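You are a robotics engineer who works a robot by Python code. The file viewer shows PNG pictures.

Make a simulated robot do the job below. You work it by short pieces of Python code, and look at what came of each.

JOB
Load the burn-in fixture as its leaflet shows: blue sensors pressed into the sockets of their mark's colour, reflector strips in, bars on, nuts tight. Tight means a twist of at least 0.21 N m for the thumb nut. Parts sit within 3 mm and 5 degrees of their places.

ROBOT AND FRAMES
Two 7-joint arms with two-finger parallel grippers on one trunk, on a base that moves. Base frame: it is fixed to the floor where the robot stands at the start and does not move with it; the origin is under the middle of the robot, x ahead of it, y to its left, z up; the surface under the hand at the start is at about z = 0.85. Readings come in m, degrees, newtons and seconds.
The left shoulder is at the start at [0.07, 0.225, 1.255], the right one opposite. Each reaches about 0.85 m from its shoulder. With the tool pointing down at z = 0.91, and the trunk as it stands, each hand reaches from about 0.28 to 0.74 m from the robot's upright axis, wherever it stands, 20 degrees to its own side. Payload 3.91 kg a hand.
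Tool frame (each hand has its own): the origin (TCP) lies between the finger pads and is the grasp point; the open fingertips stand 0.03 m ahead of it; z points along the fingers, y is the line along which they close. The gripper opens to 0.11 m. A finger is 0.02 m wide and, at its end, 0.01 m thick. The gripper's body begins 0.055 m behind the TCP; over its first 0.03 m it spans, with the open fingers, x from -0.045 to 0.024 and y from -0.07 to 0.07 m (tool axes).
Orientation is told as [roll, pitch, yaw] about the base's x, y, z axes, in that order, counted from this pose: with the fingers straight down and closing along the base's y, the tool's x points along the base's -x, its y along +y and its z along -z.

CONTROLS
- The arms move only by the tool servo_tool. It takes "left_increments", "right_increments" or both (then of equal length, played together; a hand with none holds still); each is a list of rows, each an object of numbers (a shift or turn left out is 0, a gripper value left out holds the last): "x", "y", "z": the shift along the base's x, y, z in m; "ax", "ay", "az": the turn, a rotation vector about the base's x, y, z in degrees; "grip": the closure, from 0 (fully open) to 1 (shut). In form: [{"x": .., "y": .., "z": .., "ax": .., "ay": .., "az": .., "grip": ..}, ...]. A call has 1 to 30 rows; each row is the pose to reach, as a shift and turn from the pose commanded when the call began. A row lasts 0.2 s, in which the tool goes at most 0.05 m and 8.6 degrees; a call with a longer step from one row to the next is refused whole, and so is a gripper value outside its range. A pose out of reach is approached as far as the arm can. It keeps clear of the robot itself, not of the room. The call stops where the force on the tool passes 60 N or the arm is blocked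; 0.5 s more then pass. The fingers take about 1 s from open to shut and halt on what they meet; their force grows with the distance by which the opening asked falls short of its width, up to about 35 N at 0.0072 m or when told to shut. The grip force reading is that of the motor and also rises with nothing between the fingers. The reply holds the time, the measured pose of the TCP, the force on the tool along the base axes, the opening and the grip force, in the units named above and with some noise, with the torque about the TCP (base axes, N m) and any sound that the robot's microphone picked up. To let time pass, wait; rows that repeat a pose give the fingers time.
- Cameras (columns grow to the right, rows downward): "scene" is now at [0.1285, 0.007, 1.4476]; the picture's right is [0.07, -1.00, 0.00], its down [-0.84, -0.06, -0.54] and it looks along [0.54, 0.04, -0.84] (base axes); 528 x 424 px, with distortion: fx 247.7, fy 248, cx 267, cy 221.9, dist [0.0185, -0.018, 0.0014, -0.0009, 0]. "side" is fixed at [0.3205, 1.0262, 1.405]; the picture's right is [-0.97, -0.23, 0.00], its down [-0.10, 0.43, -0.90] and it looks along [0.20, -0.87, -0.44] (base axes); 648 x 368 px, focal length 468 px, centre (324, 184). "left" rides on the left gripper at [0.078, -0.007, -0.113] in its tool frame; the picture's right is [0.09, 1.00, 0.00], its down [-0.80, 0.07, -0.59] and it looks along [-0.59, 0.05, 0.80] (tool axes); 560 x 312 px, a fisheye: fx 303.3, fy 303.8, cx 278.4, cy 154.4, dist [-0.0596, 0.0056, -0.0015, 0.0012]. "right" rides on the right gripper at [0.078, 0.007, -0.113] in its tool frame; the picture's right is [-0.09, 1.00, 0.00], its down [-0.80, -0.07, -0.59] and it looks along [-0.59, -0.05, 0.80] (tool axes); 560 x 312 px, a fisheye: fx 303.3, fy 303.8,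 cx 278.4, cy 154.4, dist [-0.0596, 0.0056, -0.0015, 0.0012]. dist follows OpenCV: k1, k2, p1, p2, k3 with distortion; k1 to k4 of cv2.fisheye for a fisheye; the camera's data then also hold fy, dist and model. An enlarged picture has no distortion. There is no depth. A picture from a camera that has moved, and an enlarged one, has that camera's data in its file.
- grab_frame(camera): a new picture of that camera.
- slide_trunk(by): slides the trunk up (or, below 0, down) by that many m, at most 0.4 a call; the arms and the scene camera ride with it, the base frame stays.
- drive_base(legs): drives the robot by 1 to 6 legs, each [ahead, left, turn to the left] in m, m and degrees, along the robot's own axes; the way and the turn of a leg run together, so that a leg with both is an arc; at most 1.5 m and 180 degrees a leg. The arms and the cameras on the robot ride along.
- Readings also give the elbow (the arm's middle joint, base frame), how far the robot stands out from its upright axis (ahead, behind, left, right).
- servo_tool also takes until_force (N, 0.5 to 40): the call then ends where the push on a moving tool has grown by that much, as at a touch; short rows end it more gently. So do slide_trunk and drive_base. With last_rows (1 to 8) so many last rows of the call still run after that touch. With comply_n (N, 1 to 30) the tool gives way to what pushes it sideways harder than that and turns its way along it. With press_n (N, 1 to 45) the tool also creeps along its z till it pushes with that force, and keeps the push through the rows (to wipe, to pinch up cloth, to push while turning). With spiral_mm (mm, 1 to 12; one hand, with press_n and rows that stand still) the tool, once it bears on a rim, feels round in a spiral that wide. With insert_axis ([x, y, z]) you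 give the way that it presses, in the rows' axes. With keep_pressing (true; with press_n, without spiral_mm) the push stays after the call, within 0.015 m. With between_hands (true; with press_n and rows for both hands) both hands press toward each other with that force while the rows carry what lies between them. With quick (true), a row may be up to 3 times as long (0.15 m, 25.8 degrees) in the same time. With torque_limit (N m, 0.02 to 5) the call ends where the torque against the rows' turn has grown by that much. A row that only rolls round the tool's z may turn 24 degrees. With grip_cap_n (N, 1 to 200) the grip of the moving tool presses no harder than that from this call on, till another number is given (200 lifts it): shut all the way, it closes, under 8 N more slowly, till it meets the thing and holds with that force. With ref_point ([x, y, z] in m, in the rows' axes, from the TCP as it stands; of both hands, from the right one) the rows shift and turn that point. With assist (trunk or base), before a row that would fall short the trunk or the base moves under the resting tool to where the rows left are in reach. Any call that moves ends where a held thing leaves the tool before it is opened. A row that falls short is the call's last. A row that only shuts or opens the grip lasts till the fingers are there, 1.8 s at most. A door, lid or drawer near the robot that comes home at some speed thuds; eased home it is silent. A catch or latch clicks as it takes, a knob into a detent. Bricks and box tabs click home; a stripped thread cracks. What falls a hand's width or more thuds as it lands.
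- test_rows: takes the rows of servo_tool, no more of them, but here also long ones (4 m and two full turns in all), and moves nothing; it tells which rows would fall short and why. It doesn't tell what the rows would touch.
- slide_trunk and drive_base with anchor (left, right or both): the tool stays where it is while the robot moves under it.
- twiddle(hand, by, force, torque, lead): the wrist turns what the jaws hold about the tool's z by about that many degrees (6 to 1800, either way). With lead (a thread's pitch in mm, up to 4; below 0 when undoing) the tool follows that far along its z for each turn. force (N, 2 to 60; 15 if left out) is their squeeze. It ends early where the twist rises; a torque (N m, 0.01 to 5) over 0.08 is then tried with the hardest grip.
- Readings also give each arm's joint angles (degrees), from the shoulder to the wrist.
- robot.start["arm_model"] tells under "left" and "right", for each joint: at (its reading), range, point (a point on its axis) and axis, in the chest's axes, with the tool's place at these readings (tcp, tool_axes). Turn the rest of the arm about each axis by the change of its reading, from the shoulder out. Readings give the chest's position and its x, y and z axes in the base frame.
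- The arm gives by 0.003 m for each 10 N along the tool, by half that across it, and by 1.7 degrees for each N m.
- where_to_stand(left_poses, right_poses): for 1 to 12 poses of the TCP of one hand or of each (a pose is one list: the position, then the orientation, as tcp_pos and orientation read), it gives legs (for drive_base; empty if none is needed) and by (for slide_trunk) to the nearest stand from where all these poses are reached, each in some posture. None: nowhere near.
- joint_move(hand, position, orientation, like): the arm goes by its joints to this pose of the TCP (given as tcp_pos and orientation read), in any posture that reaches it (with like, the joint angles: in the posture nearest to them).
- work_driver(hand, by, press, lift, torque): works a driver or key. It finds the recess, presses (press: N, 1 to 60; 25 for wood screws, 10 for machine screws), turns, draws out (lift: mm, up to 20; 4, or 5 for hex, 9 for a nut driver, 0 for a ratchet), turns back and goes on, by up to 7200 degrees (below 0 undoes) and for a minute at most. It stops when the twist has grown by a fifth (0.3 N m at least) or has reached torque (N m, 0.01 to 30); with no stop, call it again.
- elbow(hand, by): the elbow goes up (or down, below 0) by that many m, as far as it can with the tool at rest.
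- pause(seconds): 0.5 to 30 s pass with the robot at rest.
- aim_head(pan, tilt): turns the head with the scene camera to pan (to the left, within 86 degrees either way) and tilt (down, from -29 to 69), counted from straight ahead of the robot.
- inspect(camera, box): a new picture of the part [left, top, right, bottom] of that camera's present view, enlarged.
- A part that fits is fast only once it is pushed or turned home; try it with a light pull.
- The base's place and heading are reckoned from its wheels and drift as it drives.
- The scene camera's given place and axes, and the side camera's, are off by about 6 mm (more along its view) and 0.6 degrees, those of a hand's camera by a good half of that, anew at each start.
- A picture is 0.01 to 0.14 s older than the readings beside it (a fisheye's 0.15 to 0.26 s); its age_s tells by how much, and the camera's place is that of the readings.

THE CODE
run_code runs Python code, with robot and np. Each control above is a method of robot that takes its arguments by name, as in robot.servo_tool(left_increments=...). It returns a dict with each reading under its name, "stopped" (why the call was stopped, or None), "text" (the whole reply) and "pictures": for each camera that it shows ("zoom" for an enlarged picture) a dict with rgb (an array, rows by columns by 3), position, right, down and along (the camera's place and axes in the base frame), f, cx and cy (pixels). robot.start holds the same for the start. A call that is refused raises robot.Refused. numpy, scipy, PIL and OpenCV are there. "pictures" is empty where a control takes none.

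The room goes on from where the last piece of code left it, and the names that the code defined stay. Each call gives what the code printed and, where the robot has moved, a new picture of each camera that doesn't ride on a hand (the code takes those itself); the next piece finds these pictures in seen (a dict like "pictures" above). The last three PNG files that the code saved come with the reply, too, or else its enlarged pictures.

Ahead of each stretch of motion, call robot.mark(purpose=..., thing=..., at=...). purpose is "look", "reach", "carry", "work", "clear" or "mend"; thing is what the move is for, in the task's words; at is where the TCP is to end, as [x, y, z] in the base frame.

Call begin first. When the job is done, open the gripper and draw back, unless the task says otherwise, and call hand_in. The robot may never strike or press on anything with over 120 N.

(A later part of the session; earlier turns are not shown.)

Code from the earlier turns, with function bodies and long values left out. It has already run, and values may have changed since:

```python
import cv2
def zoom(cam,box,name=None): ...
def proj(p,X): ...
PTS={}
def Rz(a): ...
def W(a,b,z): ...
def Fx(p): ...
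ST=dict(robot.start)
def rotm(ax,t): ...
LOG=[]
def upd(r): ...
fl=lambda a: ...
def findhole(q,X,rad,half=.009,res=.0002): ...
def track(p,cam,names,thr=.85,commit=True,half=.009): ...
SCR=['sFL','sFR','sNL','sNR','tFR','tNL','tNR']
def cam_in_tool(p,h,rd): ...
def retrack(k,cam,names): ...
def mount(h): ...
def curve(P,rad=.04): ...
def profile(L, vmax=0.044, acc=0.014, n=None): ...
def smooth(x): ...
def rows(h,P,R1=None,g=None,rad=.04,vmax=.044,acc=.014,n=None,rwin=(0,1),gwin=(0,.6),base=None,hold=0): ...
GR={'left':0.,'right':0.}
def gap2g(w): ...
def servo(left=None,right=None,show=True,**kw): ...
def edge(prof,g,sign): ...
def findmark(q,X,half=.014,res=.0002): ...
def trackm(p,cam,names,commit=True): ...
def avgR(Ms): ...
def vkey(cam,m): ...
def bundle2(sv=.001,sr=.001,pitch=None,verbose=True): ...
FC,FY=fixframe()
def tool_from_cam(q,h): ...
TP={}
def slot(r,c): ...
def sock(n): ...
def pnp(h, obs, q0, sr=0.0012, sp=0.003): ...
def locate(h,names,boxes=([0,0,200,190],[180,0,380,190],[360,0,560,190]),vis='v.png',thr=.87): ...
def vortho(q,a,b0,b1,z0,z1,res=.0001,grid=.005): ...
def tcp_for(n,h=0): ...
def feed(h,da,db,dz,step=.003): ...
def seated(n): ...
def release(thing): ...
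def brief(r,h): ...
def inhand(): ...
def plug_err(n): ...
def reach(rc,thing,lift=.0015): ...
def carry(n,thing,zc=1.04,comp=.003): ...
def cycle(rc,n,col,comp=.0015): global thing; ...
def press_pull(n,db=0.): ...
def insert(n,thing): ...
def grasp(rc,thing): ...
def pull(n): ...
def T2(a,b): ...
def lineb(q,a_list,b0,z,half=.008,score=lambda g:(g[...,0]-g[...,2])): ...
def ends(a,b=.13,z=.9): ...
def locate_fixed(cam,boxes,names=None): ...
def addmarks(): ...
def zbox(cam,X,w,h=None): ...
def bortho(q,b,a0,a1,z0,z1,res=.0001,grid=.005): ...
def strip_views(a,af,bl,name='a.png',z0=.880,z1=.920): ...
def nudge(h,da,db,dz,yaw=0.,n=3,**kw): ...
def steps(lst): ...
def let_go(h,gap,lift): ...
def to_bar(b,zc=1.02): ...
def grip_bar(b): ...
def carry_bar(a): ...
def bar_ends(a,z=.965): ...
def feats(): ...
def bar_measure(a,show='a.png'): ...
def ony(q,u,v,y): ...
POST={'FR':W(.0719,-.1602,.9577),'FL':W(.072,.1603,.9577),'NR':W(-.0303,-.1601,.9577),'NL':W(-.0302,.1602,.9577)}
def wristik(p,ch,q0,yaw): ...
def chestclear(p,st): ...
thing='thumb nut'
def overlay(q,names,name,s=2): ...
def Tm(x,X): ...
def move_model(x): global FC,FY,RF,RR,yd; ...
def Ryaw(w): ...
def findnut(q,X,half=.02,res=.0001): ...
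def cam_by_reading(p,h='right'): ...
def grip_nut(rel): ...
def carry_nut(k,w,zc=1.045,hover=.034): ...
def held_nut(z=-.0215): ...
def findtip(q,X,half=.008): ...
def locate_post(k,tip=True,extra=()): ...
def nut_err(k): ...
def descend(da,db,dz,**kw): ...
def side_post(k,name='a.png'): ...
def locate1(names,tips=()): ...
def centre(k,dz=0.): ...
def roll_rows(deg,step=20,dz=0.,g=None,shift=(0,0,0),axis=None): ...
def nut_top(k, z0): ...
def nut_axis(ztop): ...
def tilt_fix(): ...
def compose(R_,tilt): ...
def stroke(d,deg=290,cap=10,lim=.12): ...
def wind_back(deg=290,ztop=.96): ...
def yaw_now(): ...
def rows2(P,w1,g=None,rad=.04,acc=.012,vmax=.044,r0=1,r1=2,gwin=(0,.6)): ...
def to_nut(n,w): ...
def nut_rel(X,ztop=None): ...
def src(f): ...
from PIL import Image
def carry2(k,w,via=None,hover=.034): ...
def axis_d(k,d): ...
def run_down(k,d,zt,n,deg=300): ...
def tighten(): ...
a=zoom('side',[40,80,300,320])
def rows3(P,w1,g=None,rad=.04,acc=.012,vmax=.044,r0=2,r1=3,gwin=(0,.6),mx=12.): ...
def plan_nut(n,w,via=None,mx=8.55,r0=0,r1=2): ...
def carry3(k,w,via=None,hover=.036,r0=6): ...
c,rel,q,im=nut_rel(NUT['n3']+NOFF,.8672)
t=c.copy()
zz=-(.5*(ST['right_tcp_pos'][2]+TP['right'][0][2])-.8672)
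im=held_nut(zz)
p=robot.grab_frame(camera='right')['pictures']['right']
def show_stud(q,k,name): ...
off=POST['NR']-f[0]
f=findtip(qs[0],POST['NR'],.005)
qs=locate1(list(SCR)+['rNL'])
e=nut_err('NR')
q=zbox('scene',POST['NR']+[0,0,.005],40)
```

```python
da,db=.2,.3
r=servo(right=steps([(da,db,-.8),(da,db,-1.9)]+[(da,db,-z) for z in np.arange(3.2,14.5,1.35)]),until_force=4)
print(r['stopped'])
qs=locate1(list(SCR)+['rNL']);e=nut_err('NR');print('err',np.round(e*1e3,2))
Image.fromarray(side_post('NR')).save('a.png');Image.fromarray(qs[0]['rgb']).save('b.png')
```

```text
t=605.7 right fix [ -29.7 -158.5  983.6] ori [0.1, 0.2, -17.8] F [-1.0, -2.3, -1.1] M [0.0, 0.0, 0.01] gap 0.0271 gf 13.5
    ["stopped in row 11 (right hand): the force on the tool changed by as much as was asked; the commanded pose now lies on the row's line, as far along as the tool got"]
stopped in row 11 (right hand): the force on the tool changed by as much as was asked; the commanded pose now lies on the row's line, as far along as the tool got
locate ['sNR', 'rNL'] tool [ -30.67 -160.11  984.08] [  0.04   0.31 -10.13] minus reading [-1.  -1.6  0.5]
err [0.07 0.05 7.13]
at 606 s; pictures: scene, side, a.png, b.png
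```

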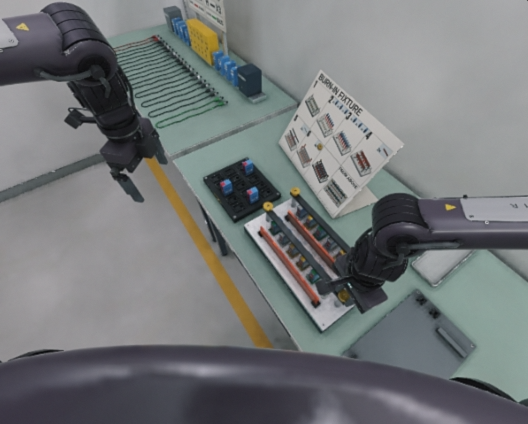

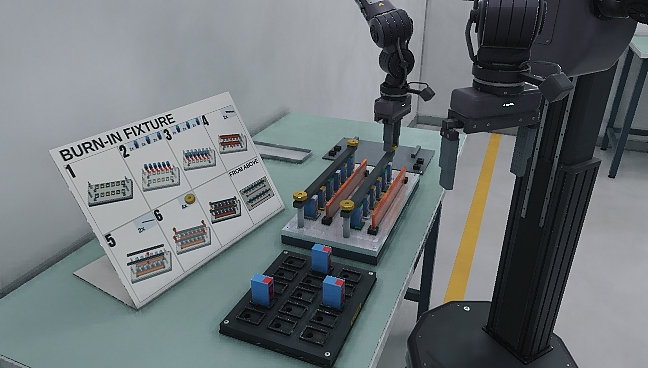

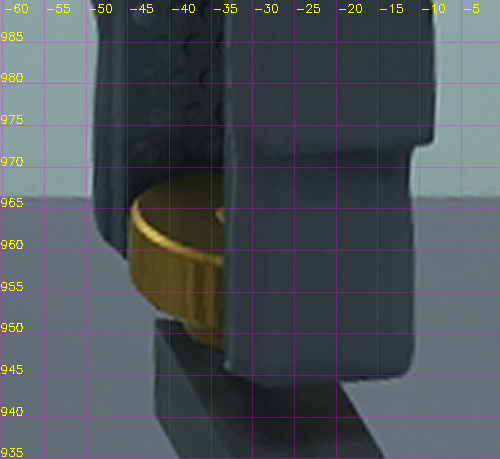

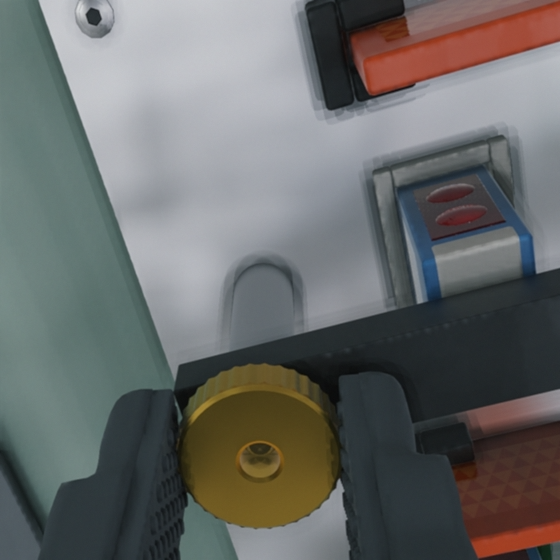

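```python
print(ST["right joints allow a turn about the tool's z of"],ST['right_joint angles'])
F=np.array(ST['right_force']);sh_=np.r_[F[:2]*.0001,-.0005]
R_=roll_rows(-280,dz=-280/360*.001,g=1.0,shift=sh_)
tx=robot.test_rows(right_increments=R_)['text'];print(tx);assert tx=='every row is in reach'
robot.mark(purpose='work',thing=thing,at=fl(POST['NR']+[0,0,.022]))
r=servo(right=R_,grip_cap_n=10,torque_limit=.12);print(r['right_joint angles'],r['stopped'])
Image.fromarray(side_post('NR')).save('a.png')
if r['stopped'] is None:
    tx=robot.test_rows(right_increments=roll_rows(305))['text'];print(tx);assert tx=='every row is in reach'
    if 'rNL' not in SCR: SCR.append('rNL')
    d=wind_back(305,.9631)
    Image.fromarray(side_post('NR')).save('b.png')
    print('axis error',np.round((Fx(POST['NR'])-Fx(TP['right'][0]))*1e3,2),ST['right_joint angles'])
```

```text
[300.0, -40.0] [96.5, 50.4, -121.2, 131.8, -67.0, -14.1, -130.3]
every row is in reach
t=609.4 right fix [ -29.6 -158.5  983. ] ori [0.2, 0.4, 61.9] F [-3.2, -3.8, 2.1] M [-0.09, 0.03, 0.01] gap 0.0269 gf 9.4
[87.3, 53.1, -110.8, 130.9, -73.3, -15.8, 148.3] None
every row is in reach
locate ['rNL'] tool [ -32.91 -158.84  981.5 ] [ 0.06  0.02 15.13] minus reading [-3.  -1.  -1.4]
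nut from tool (a,b) [-1.02 -0.25] dia 27.44
axis error [  2.61  -1.26 -23.8 ] [100.4, 48.6, -125.5, 132.3, -64.4, -13.2, -154.3]
at 614 s; pictures: scene, side, a.png, b.png
```

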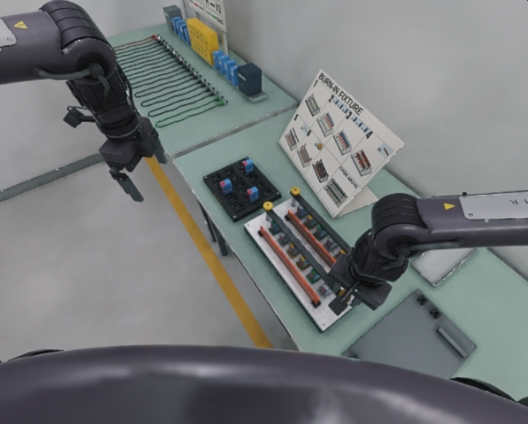

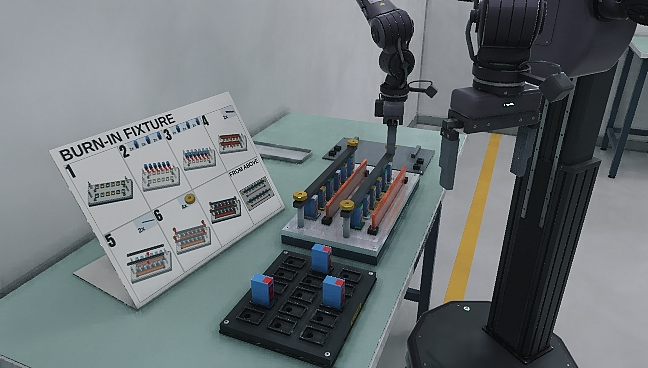

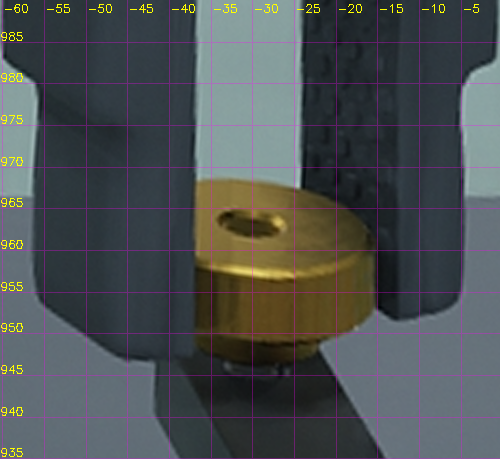

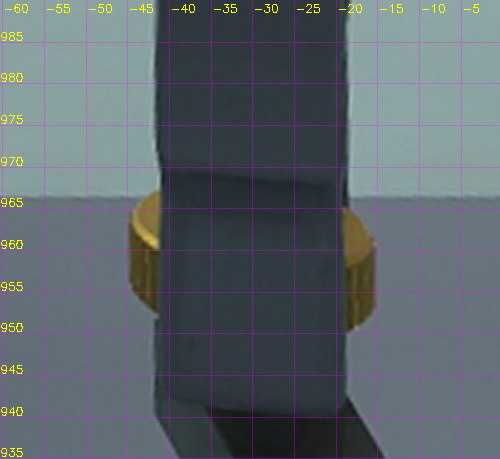

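```python
SCR.remove('rNL')
locate1(SCR);d,im=nut_axis(.9631);print('axis error',np.round((Fx(POST['NR'])-Fx(TP['right'][0]))*1e3,2))
d0=axis_d('NR',d);print(np.round(Rz(-FY)@d0*1e3,2));assert np.linalg.norm(d0)<.0016
r,d,zt=run_down('NR',d,.9631,3,deg=308)
print(zt,r['stopped'])
if r['stopped'] is None:
    d=wind_back(312,zt);print(ST['right_joint angles'])
    r,d,zt=run_down('NR',d,zt,1,deg=312)
    print(zt,r['stopped'],ST["right joints allow a turn about the tool's z of"])
Image.fromarray(side_post('NR')).save('a.png')
```

```text
no features
locate [] tool [ -30.13 -158.62  982.54] [ 0.06  0.01 15.14] minus reading [-0.2 -0.8 -0.4]
nut from tool (a,b) [-0.29 -0.13] dia 27.67
axis error [ -0.17  -1.48 -24.84]
[-0.23 -0.8   0.  ]
t=619.4 right fix [ -30.  -157.8  982.5] ori [0.3, -0.1, 59.0] F [-2.0, 2.2, 0.2] M [-0.02, 0.02, 0.02] gap 0.0269 gf 7.5
[85.1, 54.0, -108.3, 131.3, -74.4, -16.8, 150.8]
no features
locate [] tool [ -30.84 -158.85  981.38] [ 0.24  0.1  15.04] minus reading [ 0.1  0.  -0.5]
nut from tool (a,b) [-0.62 -0.02] dia 27.56
t=629.3 right fix [ -29.5 -159.5  980.9] ori [0.2, 0.2, 59.3] F [-1.2, 0.0, 1.9] M [0.0, -0.01, -0.05] gap 0.0268 gf 6.3
[85.8, 53.5, -109.6, 130.9, -73.6, -16.8, 150.5]
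no features
locate [] tool [ -30.07 -160.16  982.08] [ 0.16 -0.02 14.92] minus reading [ 0.2 -0.6  0.1]
nut from tool (a,b) [1.48 1.24] dia 27.11
t=639.2 right fix [ -29.3 -158.5  980.6] ori [0.4, 0.0, 59.1] F [-3.0, 0.4, 0.4] M [0.01, 0.08, 0.06] gap 0.0268 gf 7.0
[86.9, 53.4, -110.5, 131.0, -73.1, -16.3, 150.8]
0.9605333333333331 None
no features
locate [] tool [ -29.81 -158.72  980.27] [-0.13  0.08 19.04] minus reading [-0.4 -0.   0.2]
nut from tool (a,b) [0.33 0.64] dia 27.75
[100.1, 48.6, -125.3, 132.1, -64.5, -13.0, -158.5]
t=649.0 right fix [ -28.9 -159.3  978.8] ori [0.3, 0.1, 75.6] F [-2.5, 0.0, 1.3] M [0.0, 0.05, -0.03] gap 0.0275 gf 8.0
    ['stopped in row 20 (right hand): the torque grew by the amount asked; the commanded pose is now the measured one']
[85.1, 53.7, -109.0, 130.7, -73.8, -16.9, 133.9]
0.9605333333333331 stopped in row 20 (right hand): the torque grew by the amount asked; the commanded pose is now the measured one [40.0, -310.0]
at 649 s; pictures: scene, side, a.png
```

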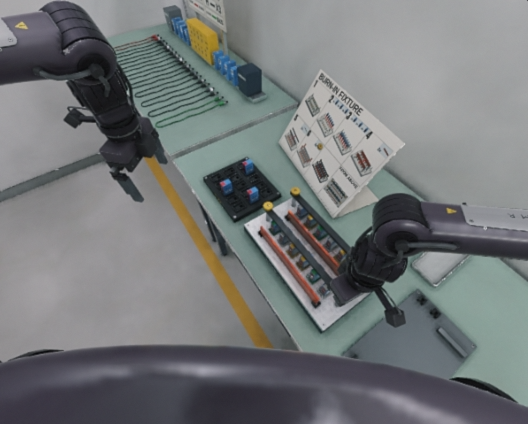

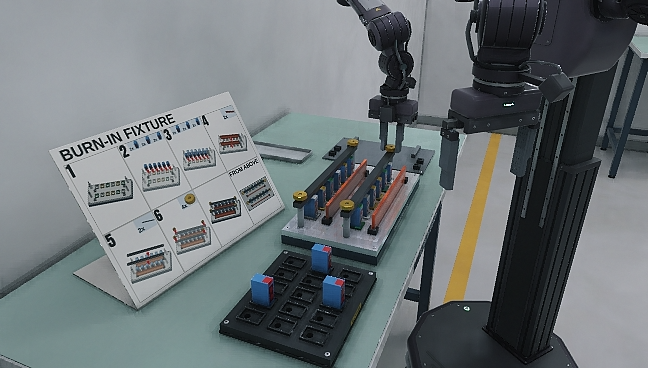

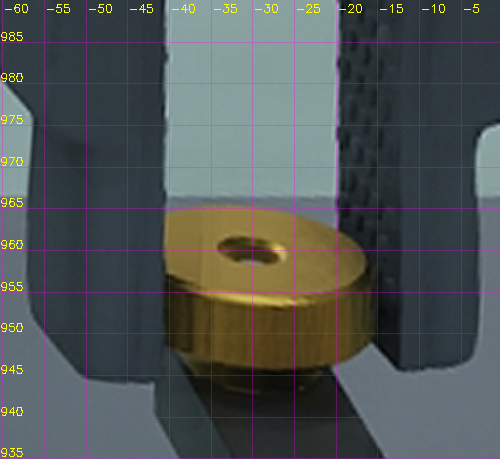

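```python
r=tighten()
Image.fromarray(side_post('NR')).save('a.png')
print(yaw_now())
for L_ in LOG:
    if 'fingers rolled' in L_.get('text',''):
        print(L_['time'],np.round(Fx(np.array(L_['right_tcp_pos']))*1e3,1),[l for l in L_['text'].split('\n') if l.startswith(('fingers','strokes','stopped','sound','heard'))])
```

```text
t=649.7 right fix [ -28.9 -159.3  978.8] ori [0.4, 0.0, 75.6] F [-0.5, 2.6, -0.4] M [0.03, 0.07, 0.0] gap 0.0264 gf 32.4
t=666.8 right fix [ -28.8 -159.   978.3] ori [0.4, 0.1, 100.1] F [0.3, 0.5, 0.3] M [0.0, -0.01, 0.0] gap 0.0414 gf 0.1
    ['fingers rolled: 16.0', 'strokes: 2', 'stopped: the twist at the wrist rose to the torque asked for']
[82.9, 53.8, -106.6, 130.4, -75.2, -17.3, 109.2]
locate ['sNR', 'sFR'] tool [ -29.9  -160.08  978.54] [  0.41   0.37 107.83] minus reading [-1.1 -1.1  0.2]
107.82636052541412
384.7 [  74.7 -159.3  981.3] ['fingers rolled: 647.0', 'strokes: 8']
423.8 [  71.9 -158.3  981.4] ['fingers rolled: 2.0', 'strokes: 2', 'stopped: the twist at the wrist rose to the torque asked for']
497.8 [ 73.4 161.4 979.8] ['fingers rolled: 11.0', 'strokes: 2', 'stopped: the twist at the wrist rose to the torque asked for']
587.4 [-30.4 160.3 980.7] ['fingers rolled: 33.0', 'strokes: 4', 'stopped: the twist at the wrist rose to the torque asked for']
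666.8 [ -28.8 -159.   978.3] ['fingers rolled: 16.0', 'strokes: 2', 'stopped: the twist at the wrist rose to the torque asked for']
at 667 s; pictures: scene, side, a.png
```

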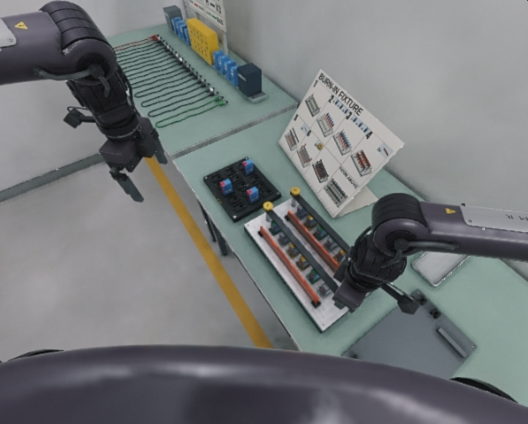

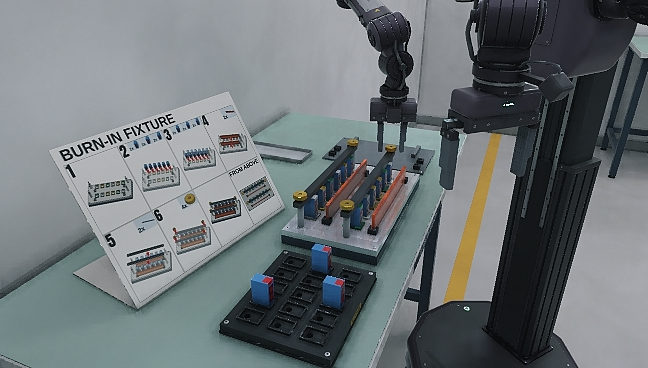

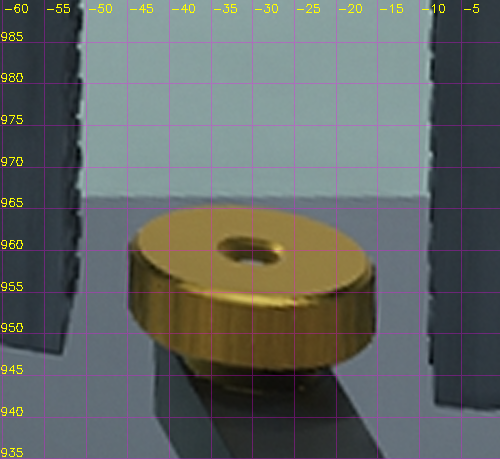

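```python
GR['right']=gap2g(ST['right_finger_gap'])
p0=TP['right'][0];t=W(-.03,-.30,1.13)
R_=rows('right',[np.r_[p0[:2],1.08],t],None,g=0.,base=TP['right'],rad=.06,acc=.012,gwin=(.35,1.))
tx=robot.test_rows(right_increments=R_)['text'];print(len(R_),tx);assert tx=='every row is in reach'
robot.mark(purpose='clear',thing=thing,at=fl(t))
r=servo(right=R_,grip_cap_n=200)
a=zoom('side',[270,125,430,265]);Image.fromarray(a['rgb']).resize((a['rgb'].shape[1]*2,a['rgb'].shape[0]*2),Image.BICUBIC).save('a.png')
a=zoom('scene',[230,175,400,345]);Image.fromarray(a['rgb']).resize((a['rgb'].shape[1]*2,a['rgb'].shape[0]*2),Image.BICUBIC).save('b.png')
p=robot.grab_frame(camera='right')['pictures']['right'];Image.fromarray(p['rgb']).resize((1120,624)).save('c.png')
```

```text
10 right hand would fall short: row 5, 6, 7, 8, 9, 10 (row 5: joint 4, 5 at its end (1 is at the shoulder); short by 0.023 m and 0.0 degrees; no clear posture reaches the last pose from here; it does with the base -0.1 m ahead and 0.0 to the left; it does with the tool turned by [-5.0, 30.0, 0.0] degrees about the base axes; with assist the robot looks for a place from which the rows are in reach)
Traceback (most recent call last):
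  File "code132", line 4, in <module>
    tx=robot.test_rows(right_increments=R_)['text'];print(len(R_),tx);assert tx=='every row is in reach'
                                                                             ^^^^^^^^^^^^^^^^^^^^^^^^^^^
AssertionError
at 667 s; pictures: scene, side
```

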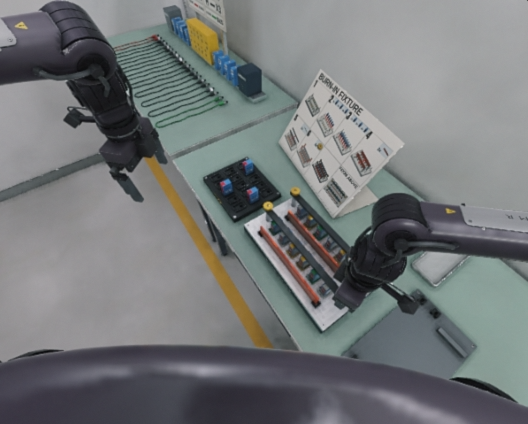

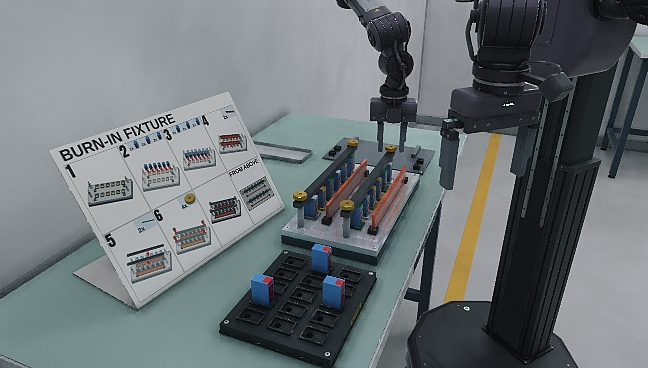

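```python
for t in (W(.08,-.29,1.13),W(.12,-.29,1.12),W(.16,-.29,1.11)):
    R_=rows('right',[np.r_[p0[:2],1.07],t],None,g=0.,base=TP['right'],rad=.055,acc=.012,gwin=(.35,1.))
    tx=robot.test_rows(right_increments=R_)['text'];print(len(R_),tx)
    if tx=='every row is in reach': break
assert tx=='every row is in reach'
robot.mark(purpose='clear',thing=thing,at=fl(t))
r=servo(right=R_,grip_cap_n=200)
a=zoom('side',[270,125,430,265]);Image.fromarray(a['rgb']).resize((a['rgb'].shape[1]*2,a['rgb'].shape[0]*2),Image.BICUBIC).save('a.png')
a=zoom('scene',[230,175,400,345]);Image.fromarray(a['rgb']).resize((a['rgb'].shape[1]*2,a['rgb'].shape[0]*2),Image.BICUBIC).save('b.png')
p=robot.grab_frame(camera='right')['pictures']['right'];Image.fromarray(p['rgb']).resize((1120,624)).save('c.png')
```

```text
10 right hand would fall short: row 7, 8, 9, 10 (row 7: joint 4, 5 at its end (1 is at the shoulder); short by 0.032 m and 0.0 degrees; another posture of the arm reaches the last pose; with assist the robot looks for a place from which the rows are in reach)
11 right hand would fall short: row 7, 8, 9, 10, 11 (row 7: joint 3, 5 at its end (1 is at the shoulder); short by 0.015 m and 0.0 degrees; another posture of the arm reaches the last pose; with assist the robot looks for a place from which the rows are in reach)
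11 right hand would fall short: row 7, 8, 9, 10, 11 (row 7: joint 3, 5 at its end (1 is at the shoulder); short by 0.023 m and 0.0 degrees; another posture of the arm reaches the last pose; with assist the robot looks for a place from which the rows are in reach)
Traceback (most recent call last):
  File "code133", line 5, in <module>
    assert tx=='every row is in reach'
           ^^^^^^^^^^^^^^^^^^^^^^^^^^^
AssertionError
at 667 s; pictures: scene, side
```

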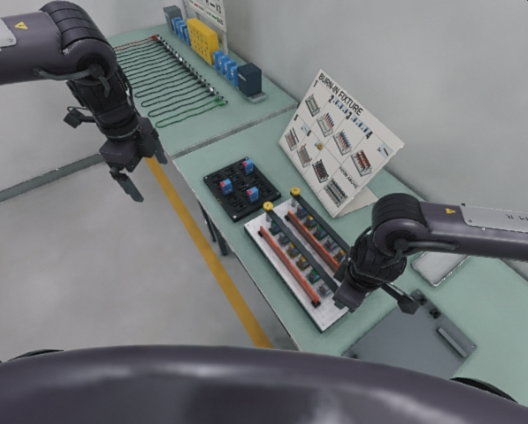

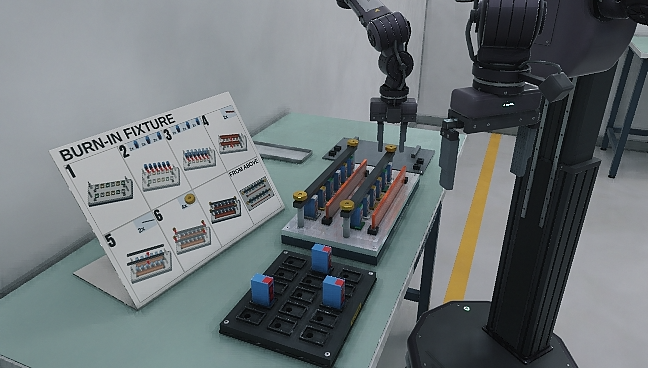

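```python
good=[]
for a_,b_,z_ in [(.16,-.29,1.07),(.2,-.27,1.08),(.2,-.30,1.06),(.15,-.25,1.09),(.1,-.22,1.11),(.05,-.2,1.12),(-.03,-.16,1.12),(.12,-.30,1.06),(.2,-.25,1.10)]:
    t=W(a_,b_,z_)
    R_=rows('right',[np.r_[p0[:2],1.05],t],None,g=0.,base=TP['right'],rad=.045,acc=.012,gwin=(.35,1.))
    tx=robot.test_rows(right_increments=R_)['text'];print(a_,b_,z_,len(R_),tx[:130])
    if tx=='every row is in reach': good.append((t,R_))
```

```text
0.16 -0.29 1.07 11 right hand would fall short: row 7, 8, 9, 10, 11 (row 7: joint 3, 5 at its end (1 is at the shoulder); short by 0.005 m and 0.0 de
0.2 -0.27 1.08 12 right hand would fall short: row 9, 10, 11, 12 (row 9: joint 3, 5 at its end (1 is at the shoulder); short by 0.021 m and 0.0 degr
0.2 -0.3 1.06 12 right hand would fall short: row 8, 9, 10, 11, 12 (row 8: joint 3, 5 at its end (1 is at the shoulder); short by 0.021 m and 0.0 d
0.15 -0.25 1.09 10 right hand would fall short: row 8, 9, 10 (row 8: joint 3, 5 at its end (1 is at the shoulder); short by 0.012 m and 0.0 degrees; 
0.1 -0.22 1.11 9 every row is in reach
0.05 -0.2 1.12 8 every row is in reach
-0.03 -0.16 1.12 8 every row is in reach
0.12 -0.3 1.06 10 right hand would fall short: row 7, 8, 9, 10 (row 7: joint 3, 5 at its end (1 is at the shoulder); short by 0.027 m and 0.0 degree
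0.2 -0.25 1.1 11 right hand would fall short: row 9, 10, 11 (row 9: joint 3, 5 at its end (1 is at the shoulder); short by 0.024 m and 0.0 degrees;
at 667 s; pictures: scene, side
```

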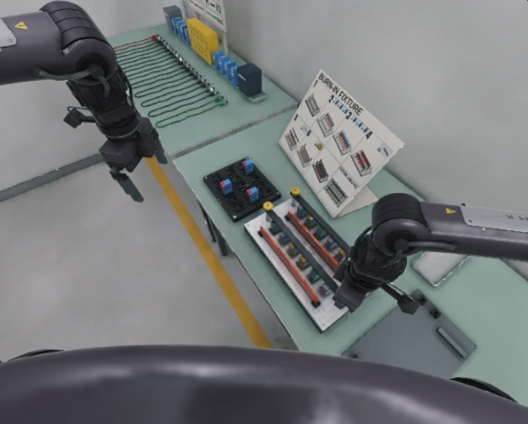

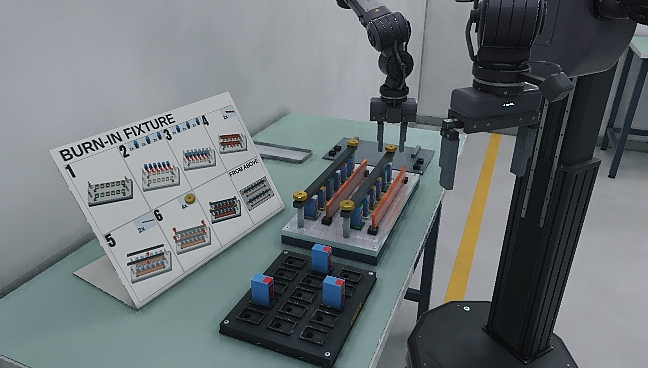

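```python
t,R_=good[0]
robot.mark(purpose='clear',thing=thing,at=fl(t))
r=servo(right=R_,grip_cap_n=200)
a=zoom('side',[270,125,430,265]);Image.fromarray(a['rgb']).resize((a['rgb'].shape[1]*2,a['rgb'].shape[0]*2),Image.BICUBIC).save('a.png')
a=zoom('scene',[230,175,400,345]);Image.fromarray(a['rgb']).resize((a['rgb'].shape[1]*2,a['rgb'].shape[0]*2),Image.BICUBIC).save('b.png')
p=robot.grab_frame(camera='right')['pictures']['right'];Image.fromarray(p['rgb']).resize((1120,624)).save('c.png')
```

```text
t=669.0 right fix [ 100.9 -219.6 1109.9] ori [0.5, -0.3, 100.2] F [0.5, 0.1, 0.2] M [-0.01, 0.0, 0.01] gap 0.1101 gf 0.0
at 669 s; pictures: scene, side, a.png, b.png, c.png
```

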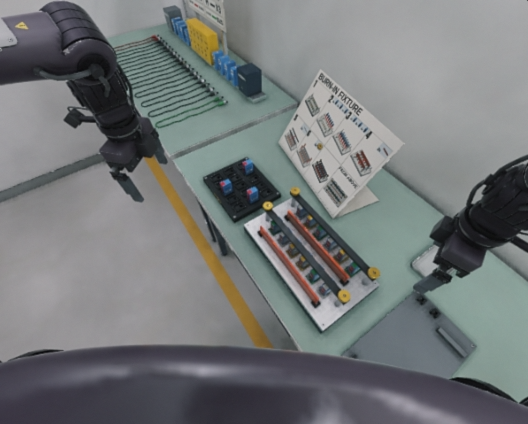

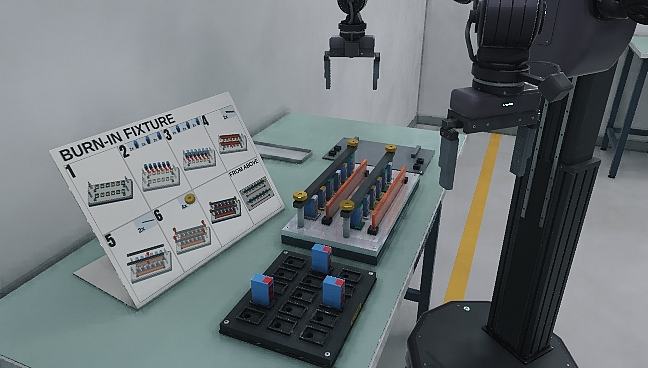

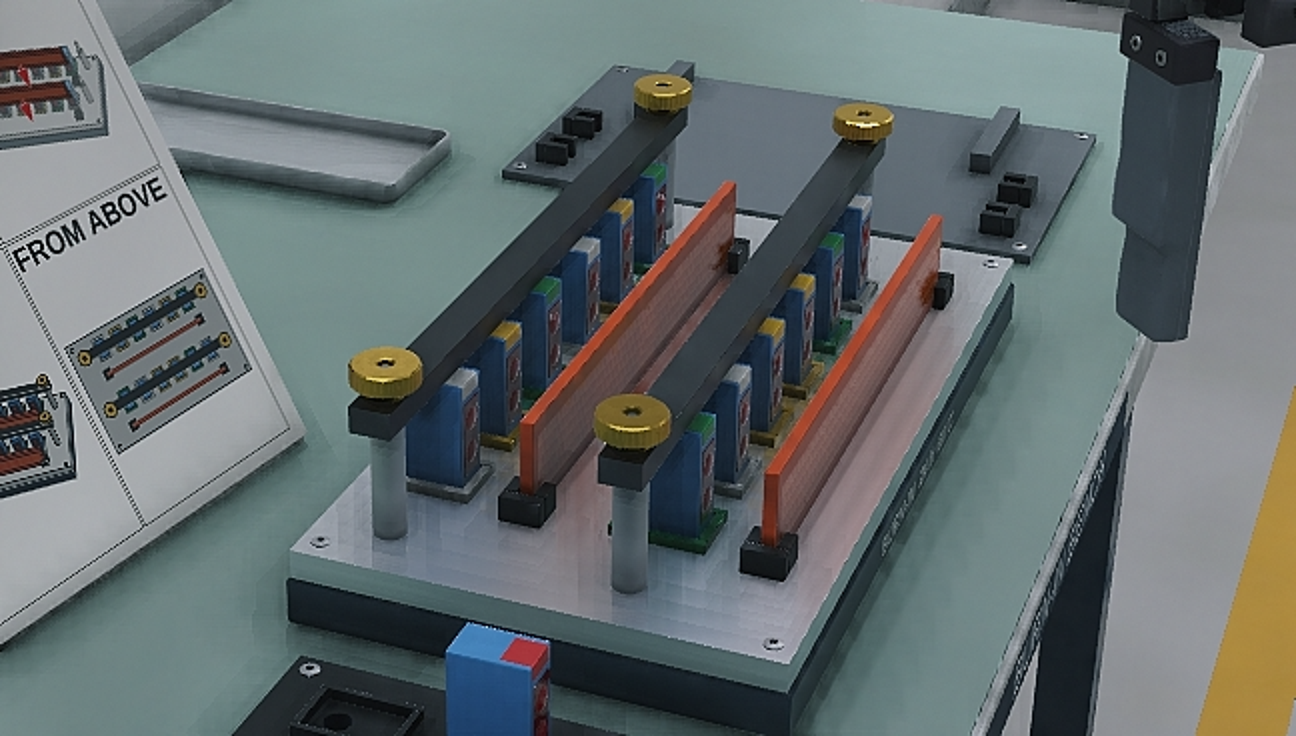

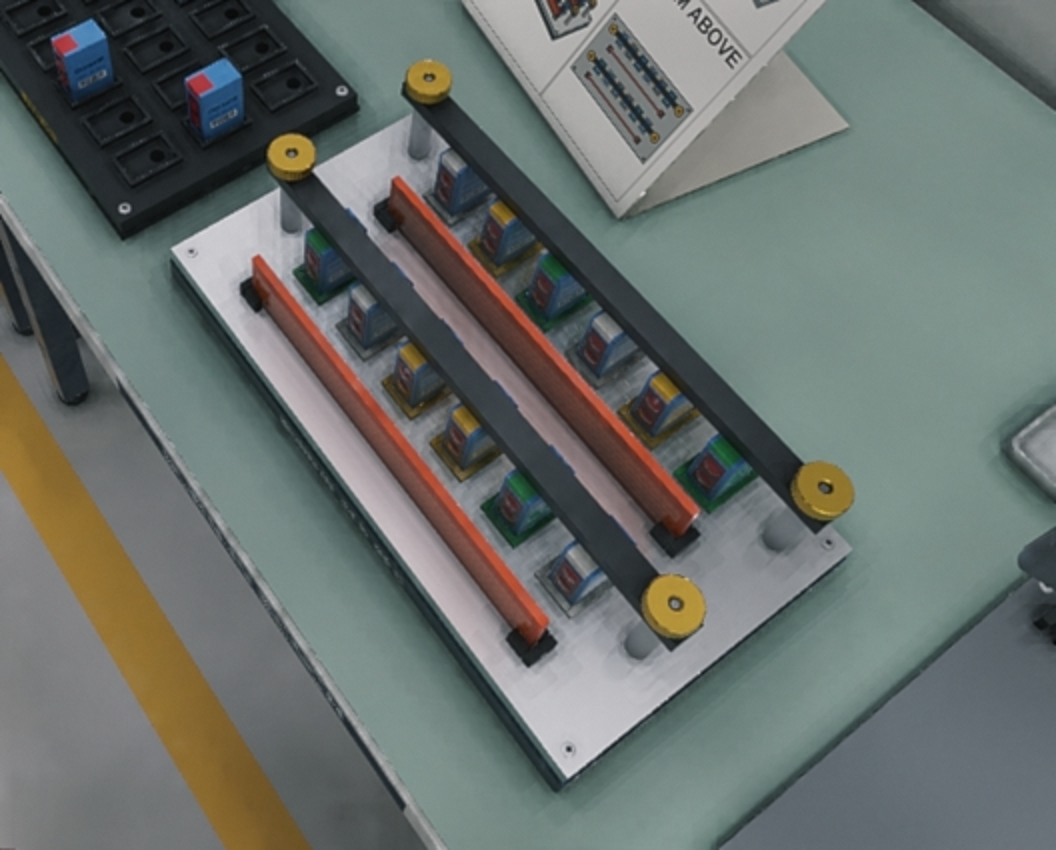

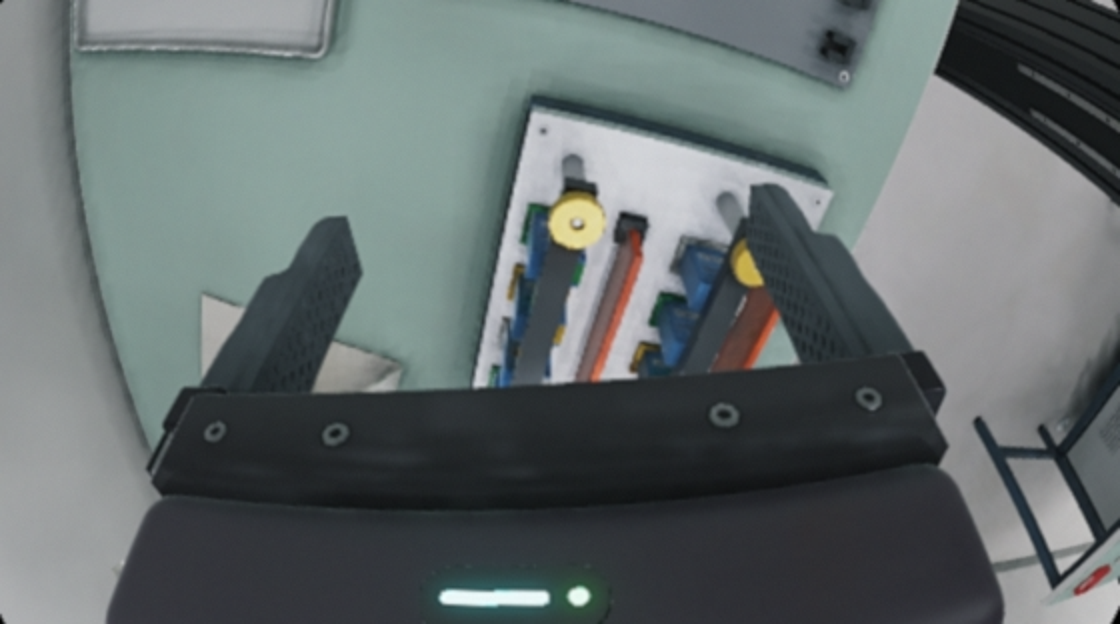

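```python
ims=[side_post(k) for k in('FL','FR','NL','NR')]
Image.fromarray(np.vstack([np.hstack(ims[:2]),np.hstack(ims[2:])])).save('a.png')
print([ (L_['time'],l) for L_ in LOG for l in L_.get('text','').split('\n') if any(w in l.lower() for w in('thud','crack','bump','left the tool'))])
print(ST['left_finger_gap'],ST['right_finger_gap'])
```

```text
[]
0.1096 0.1101
at 669 s; pictures: a.png
```

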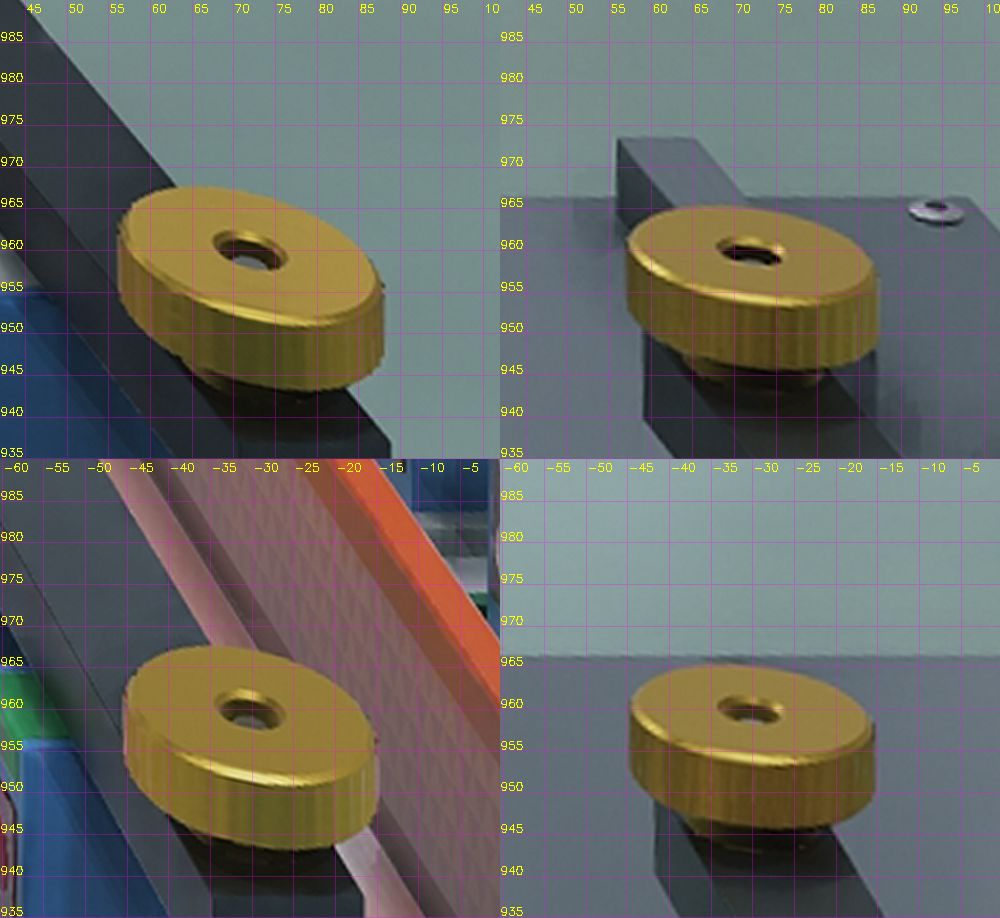

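Request:
hand_in()

```text
Handed in.
```

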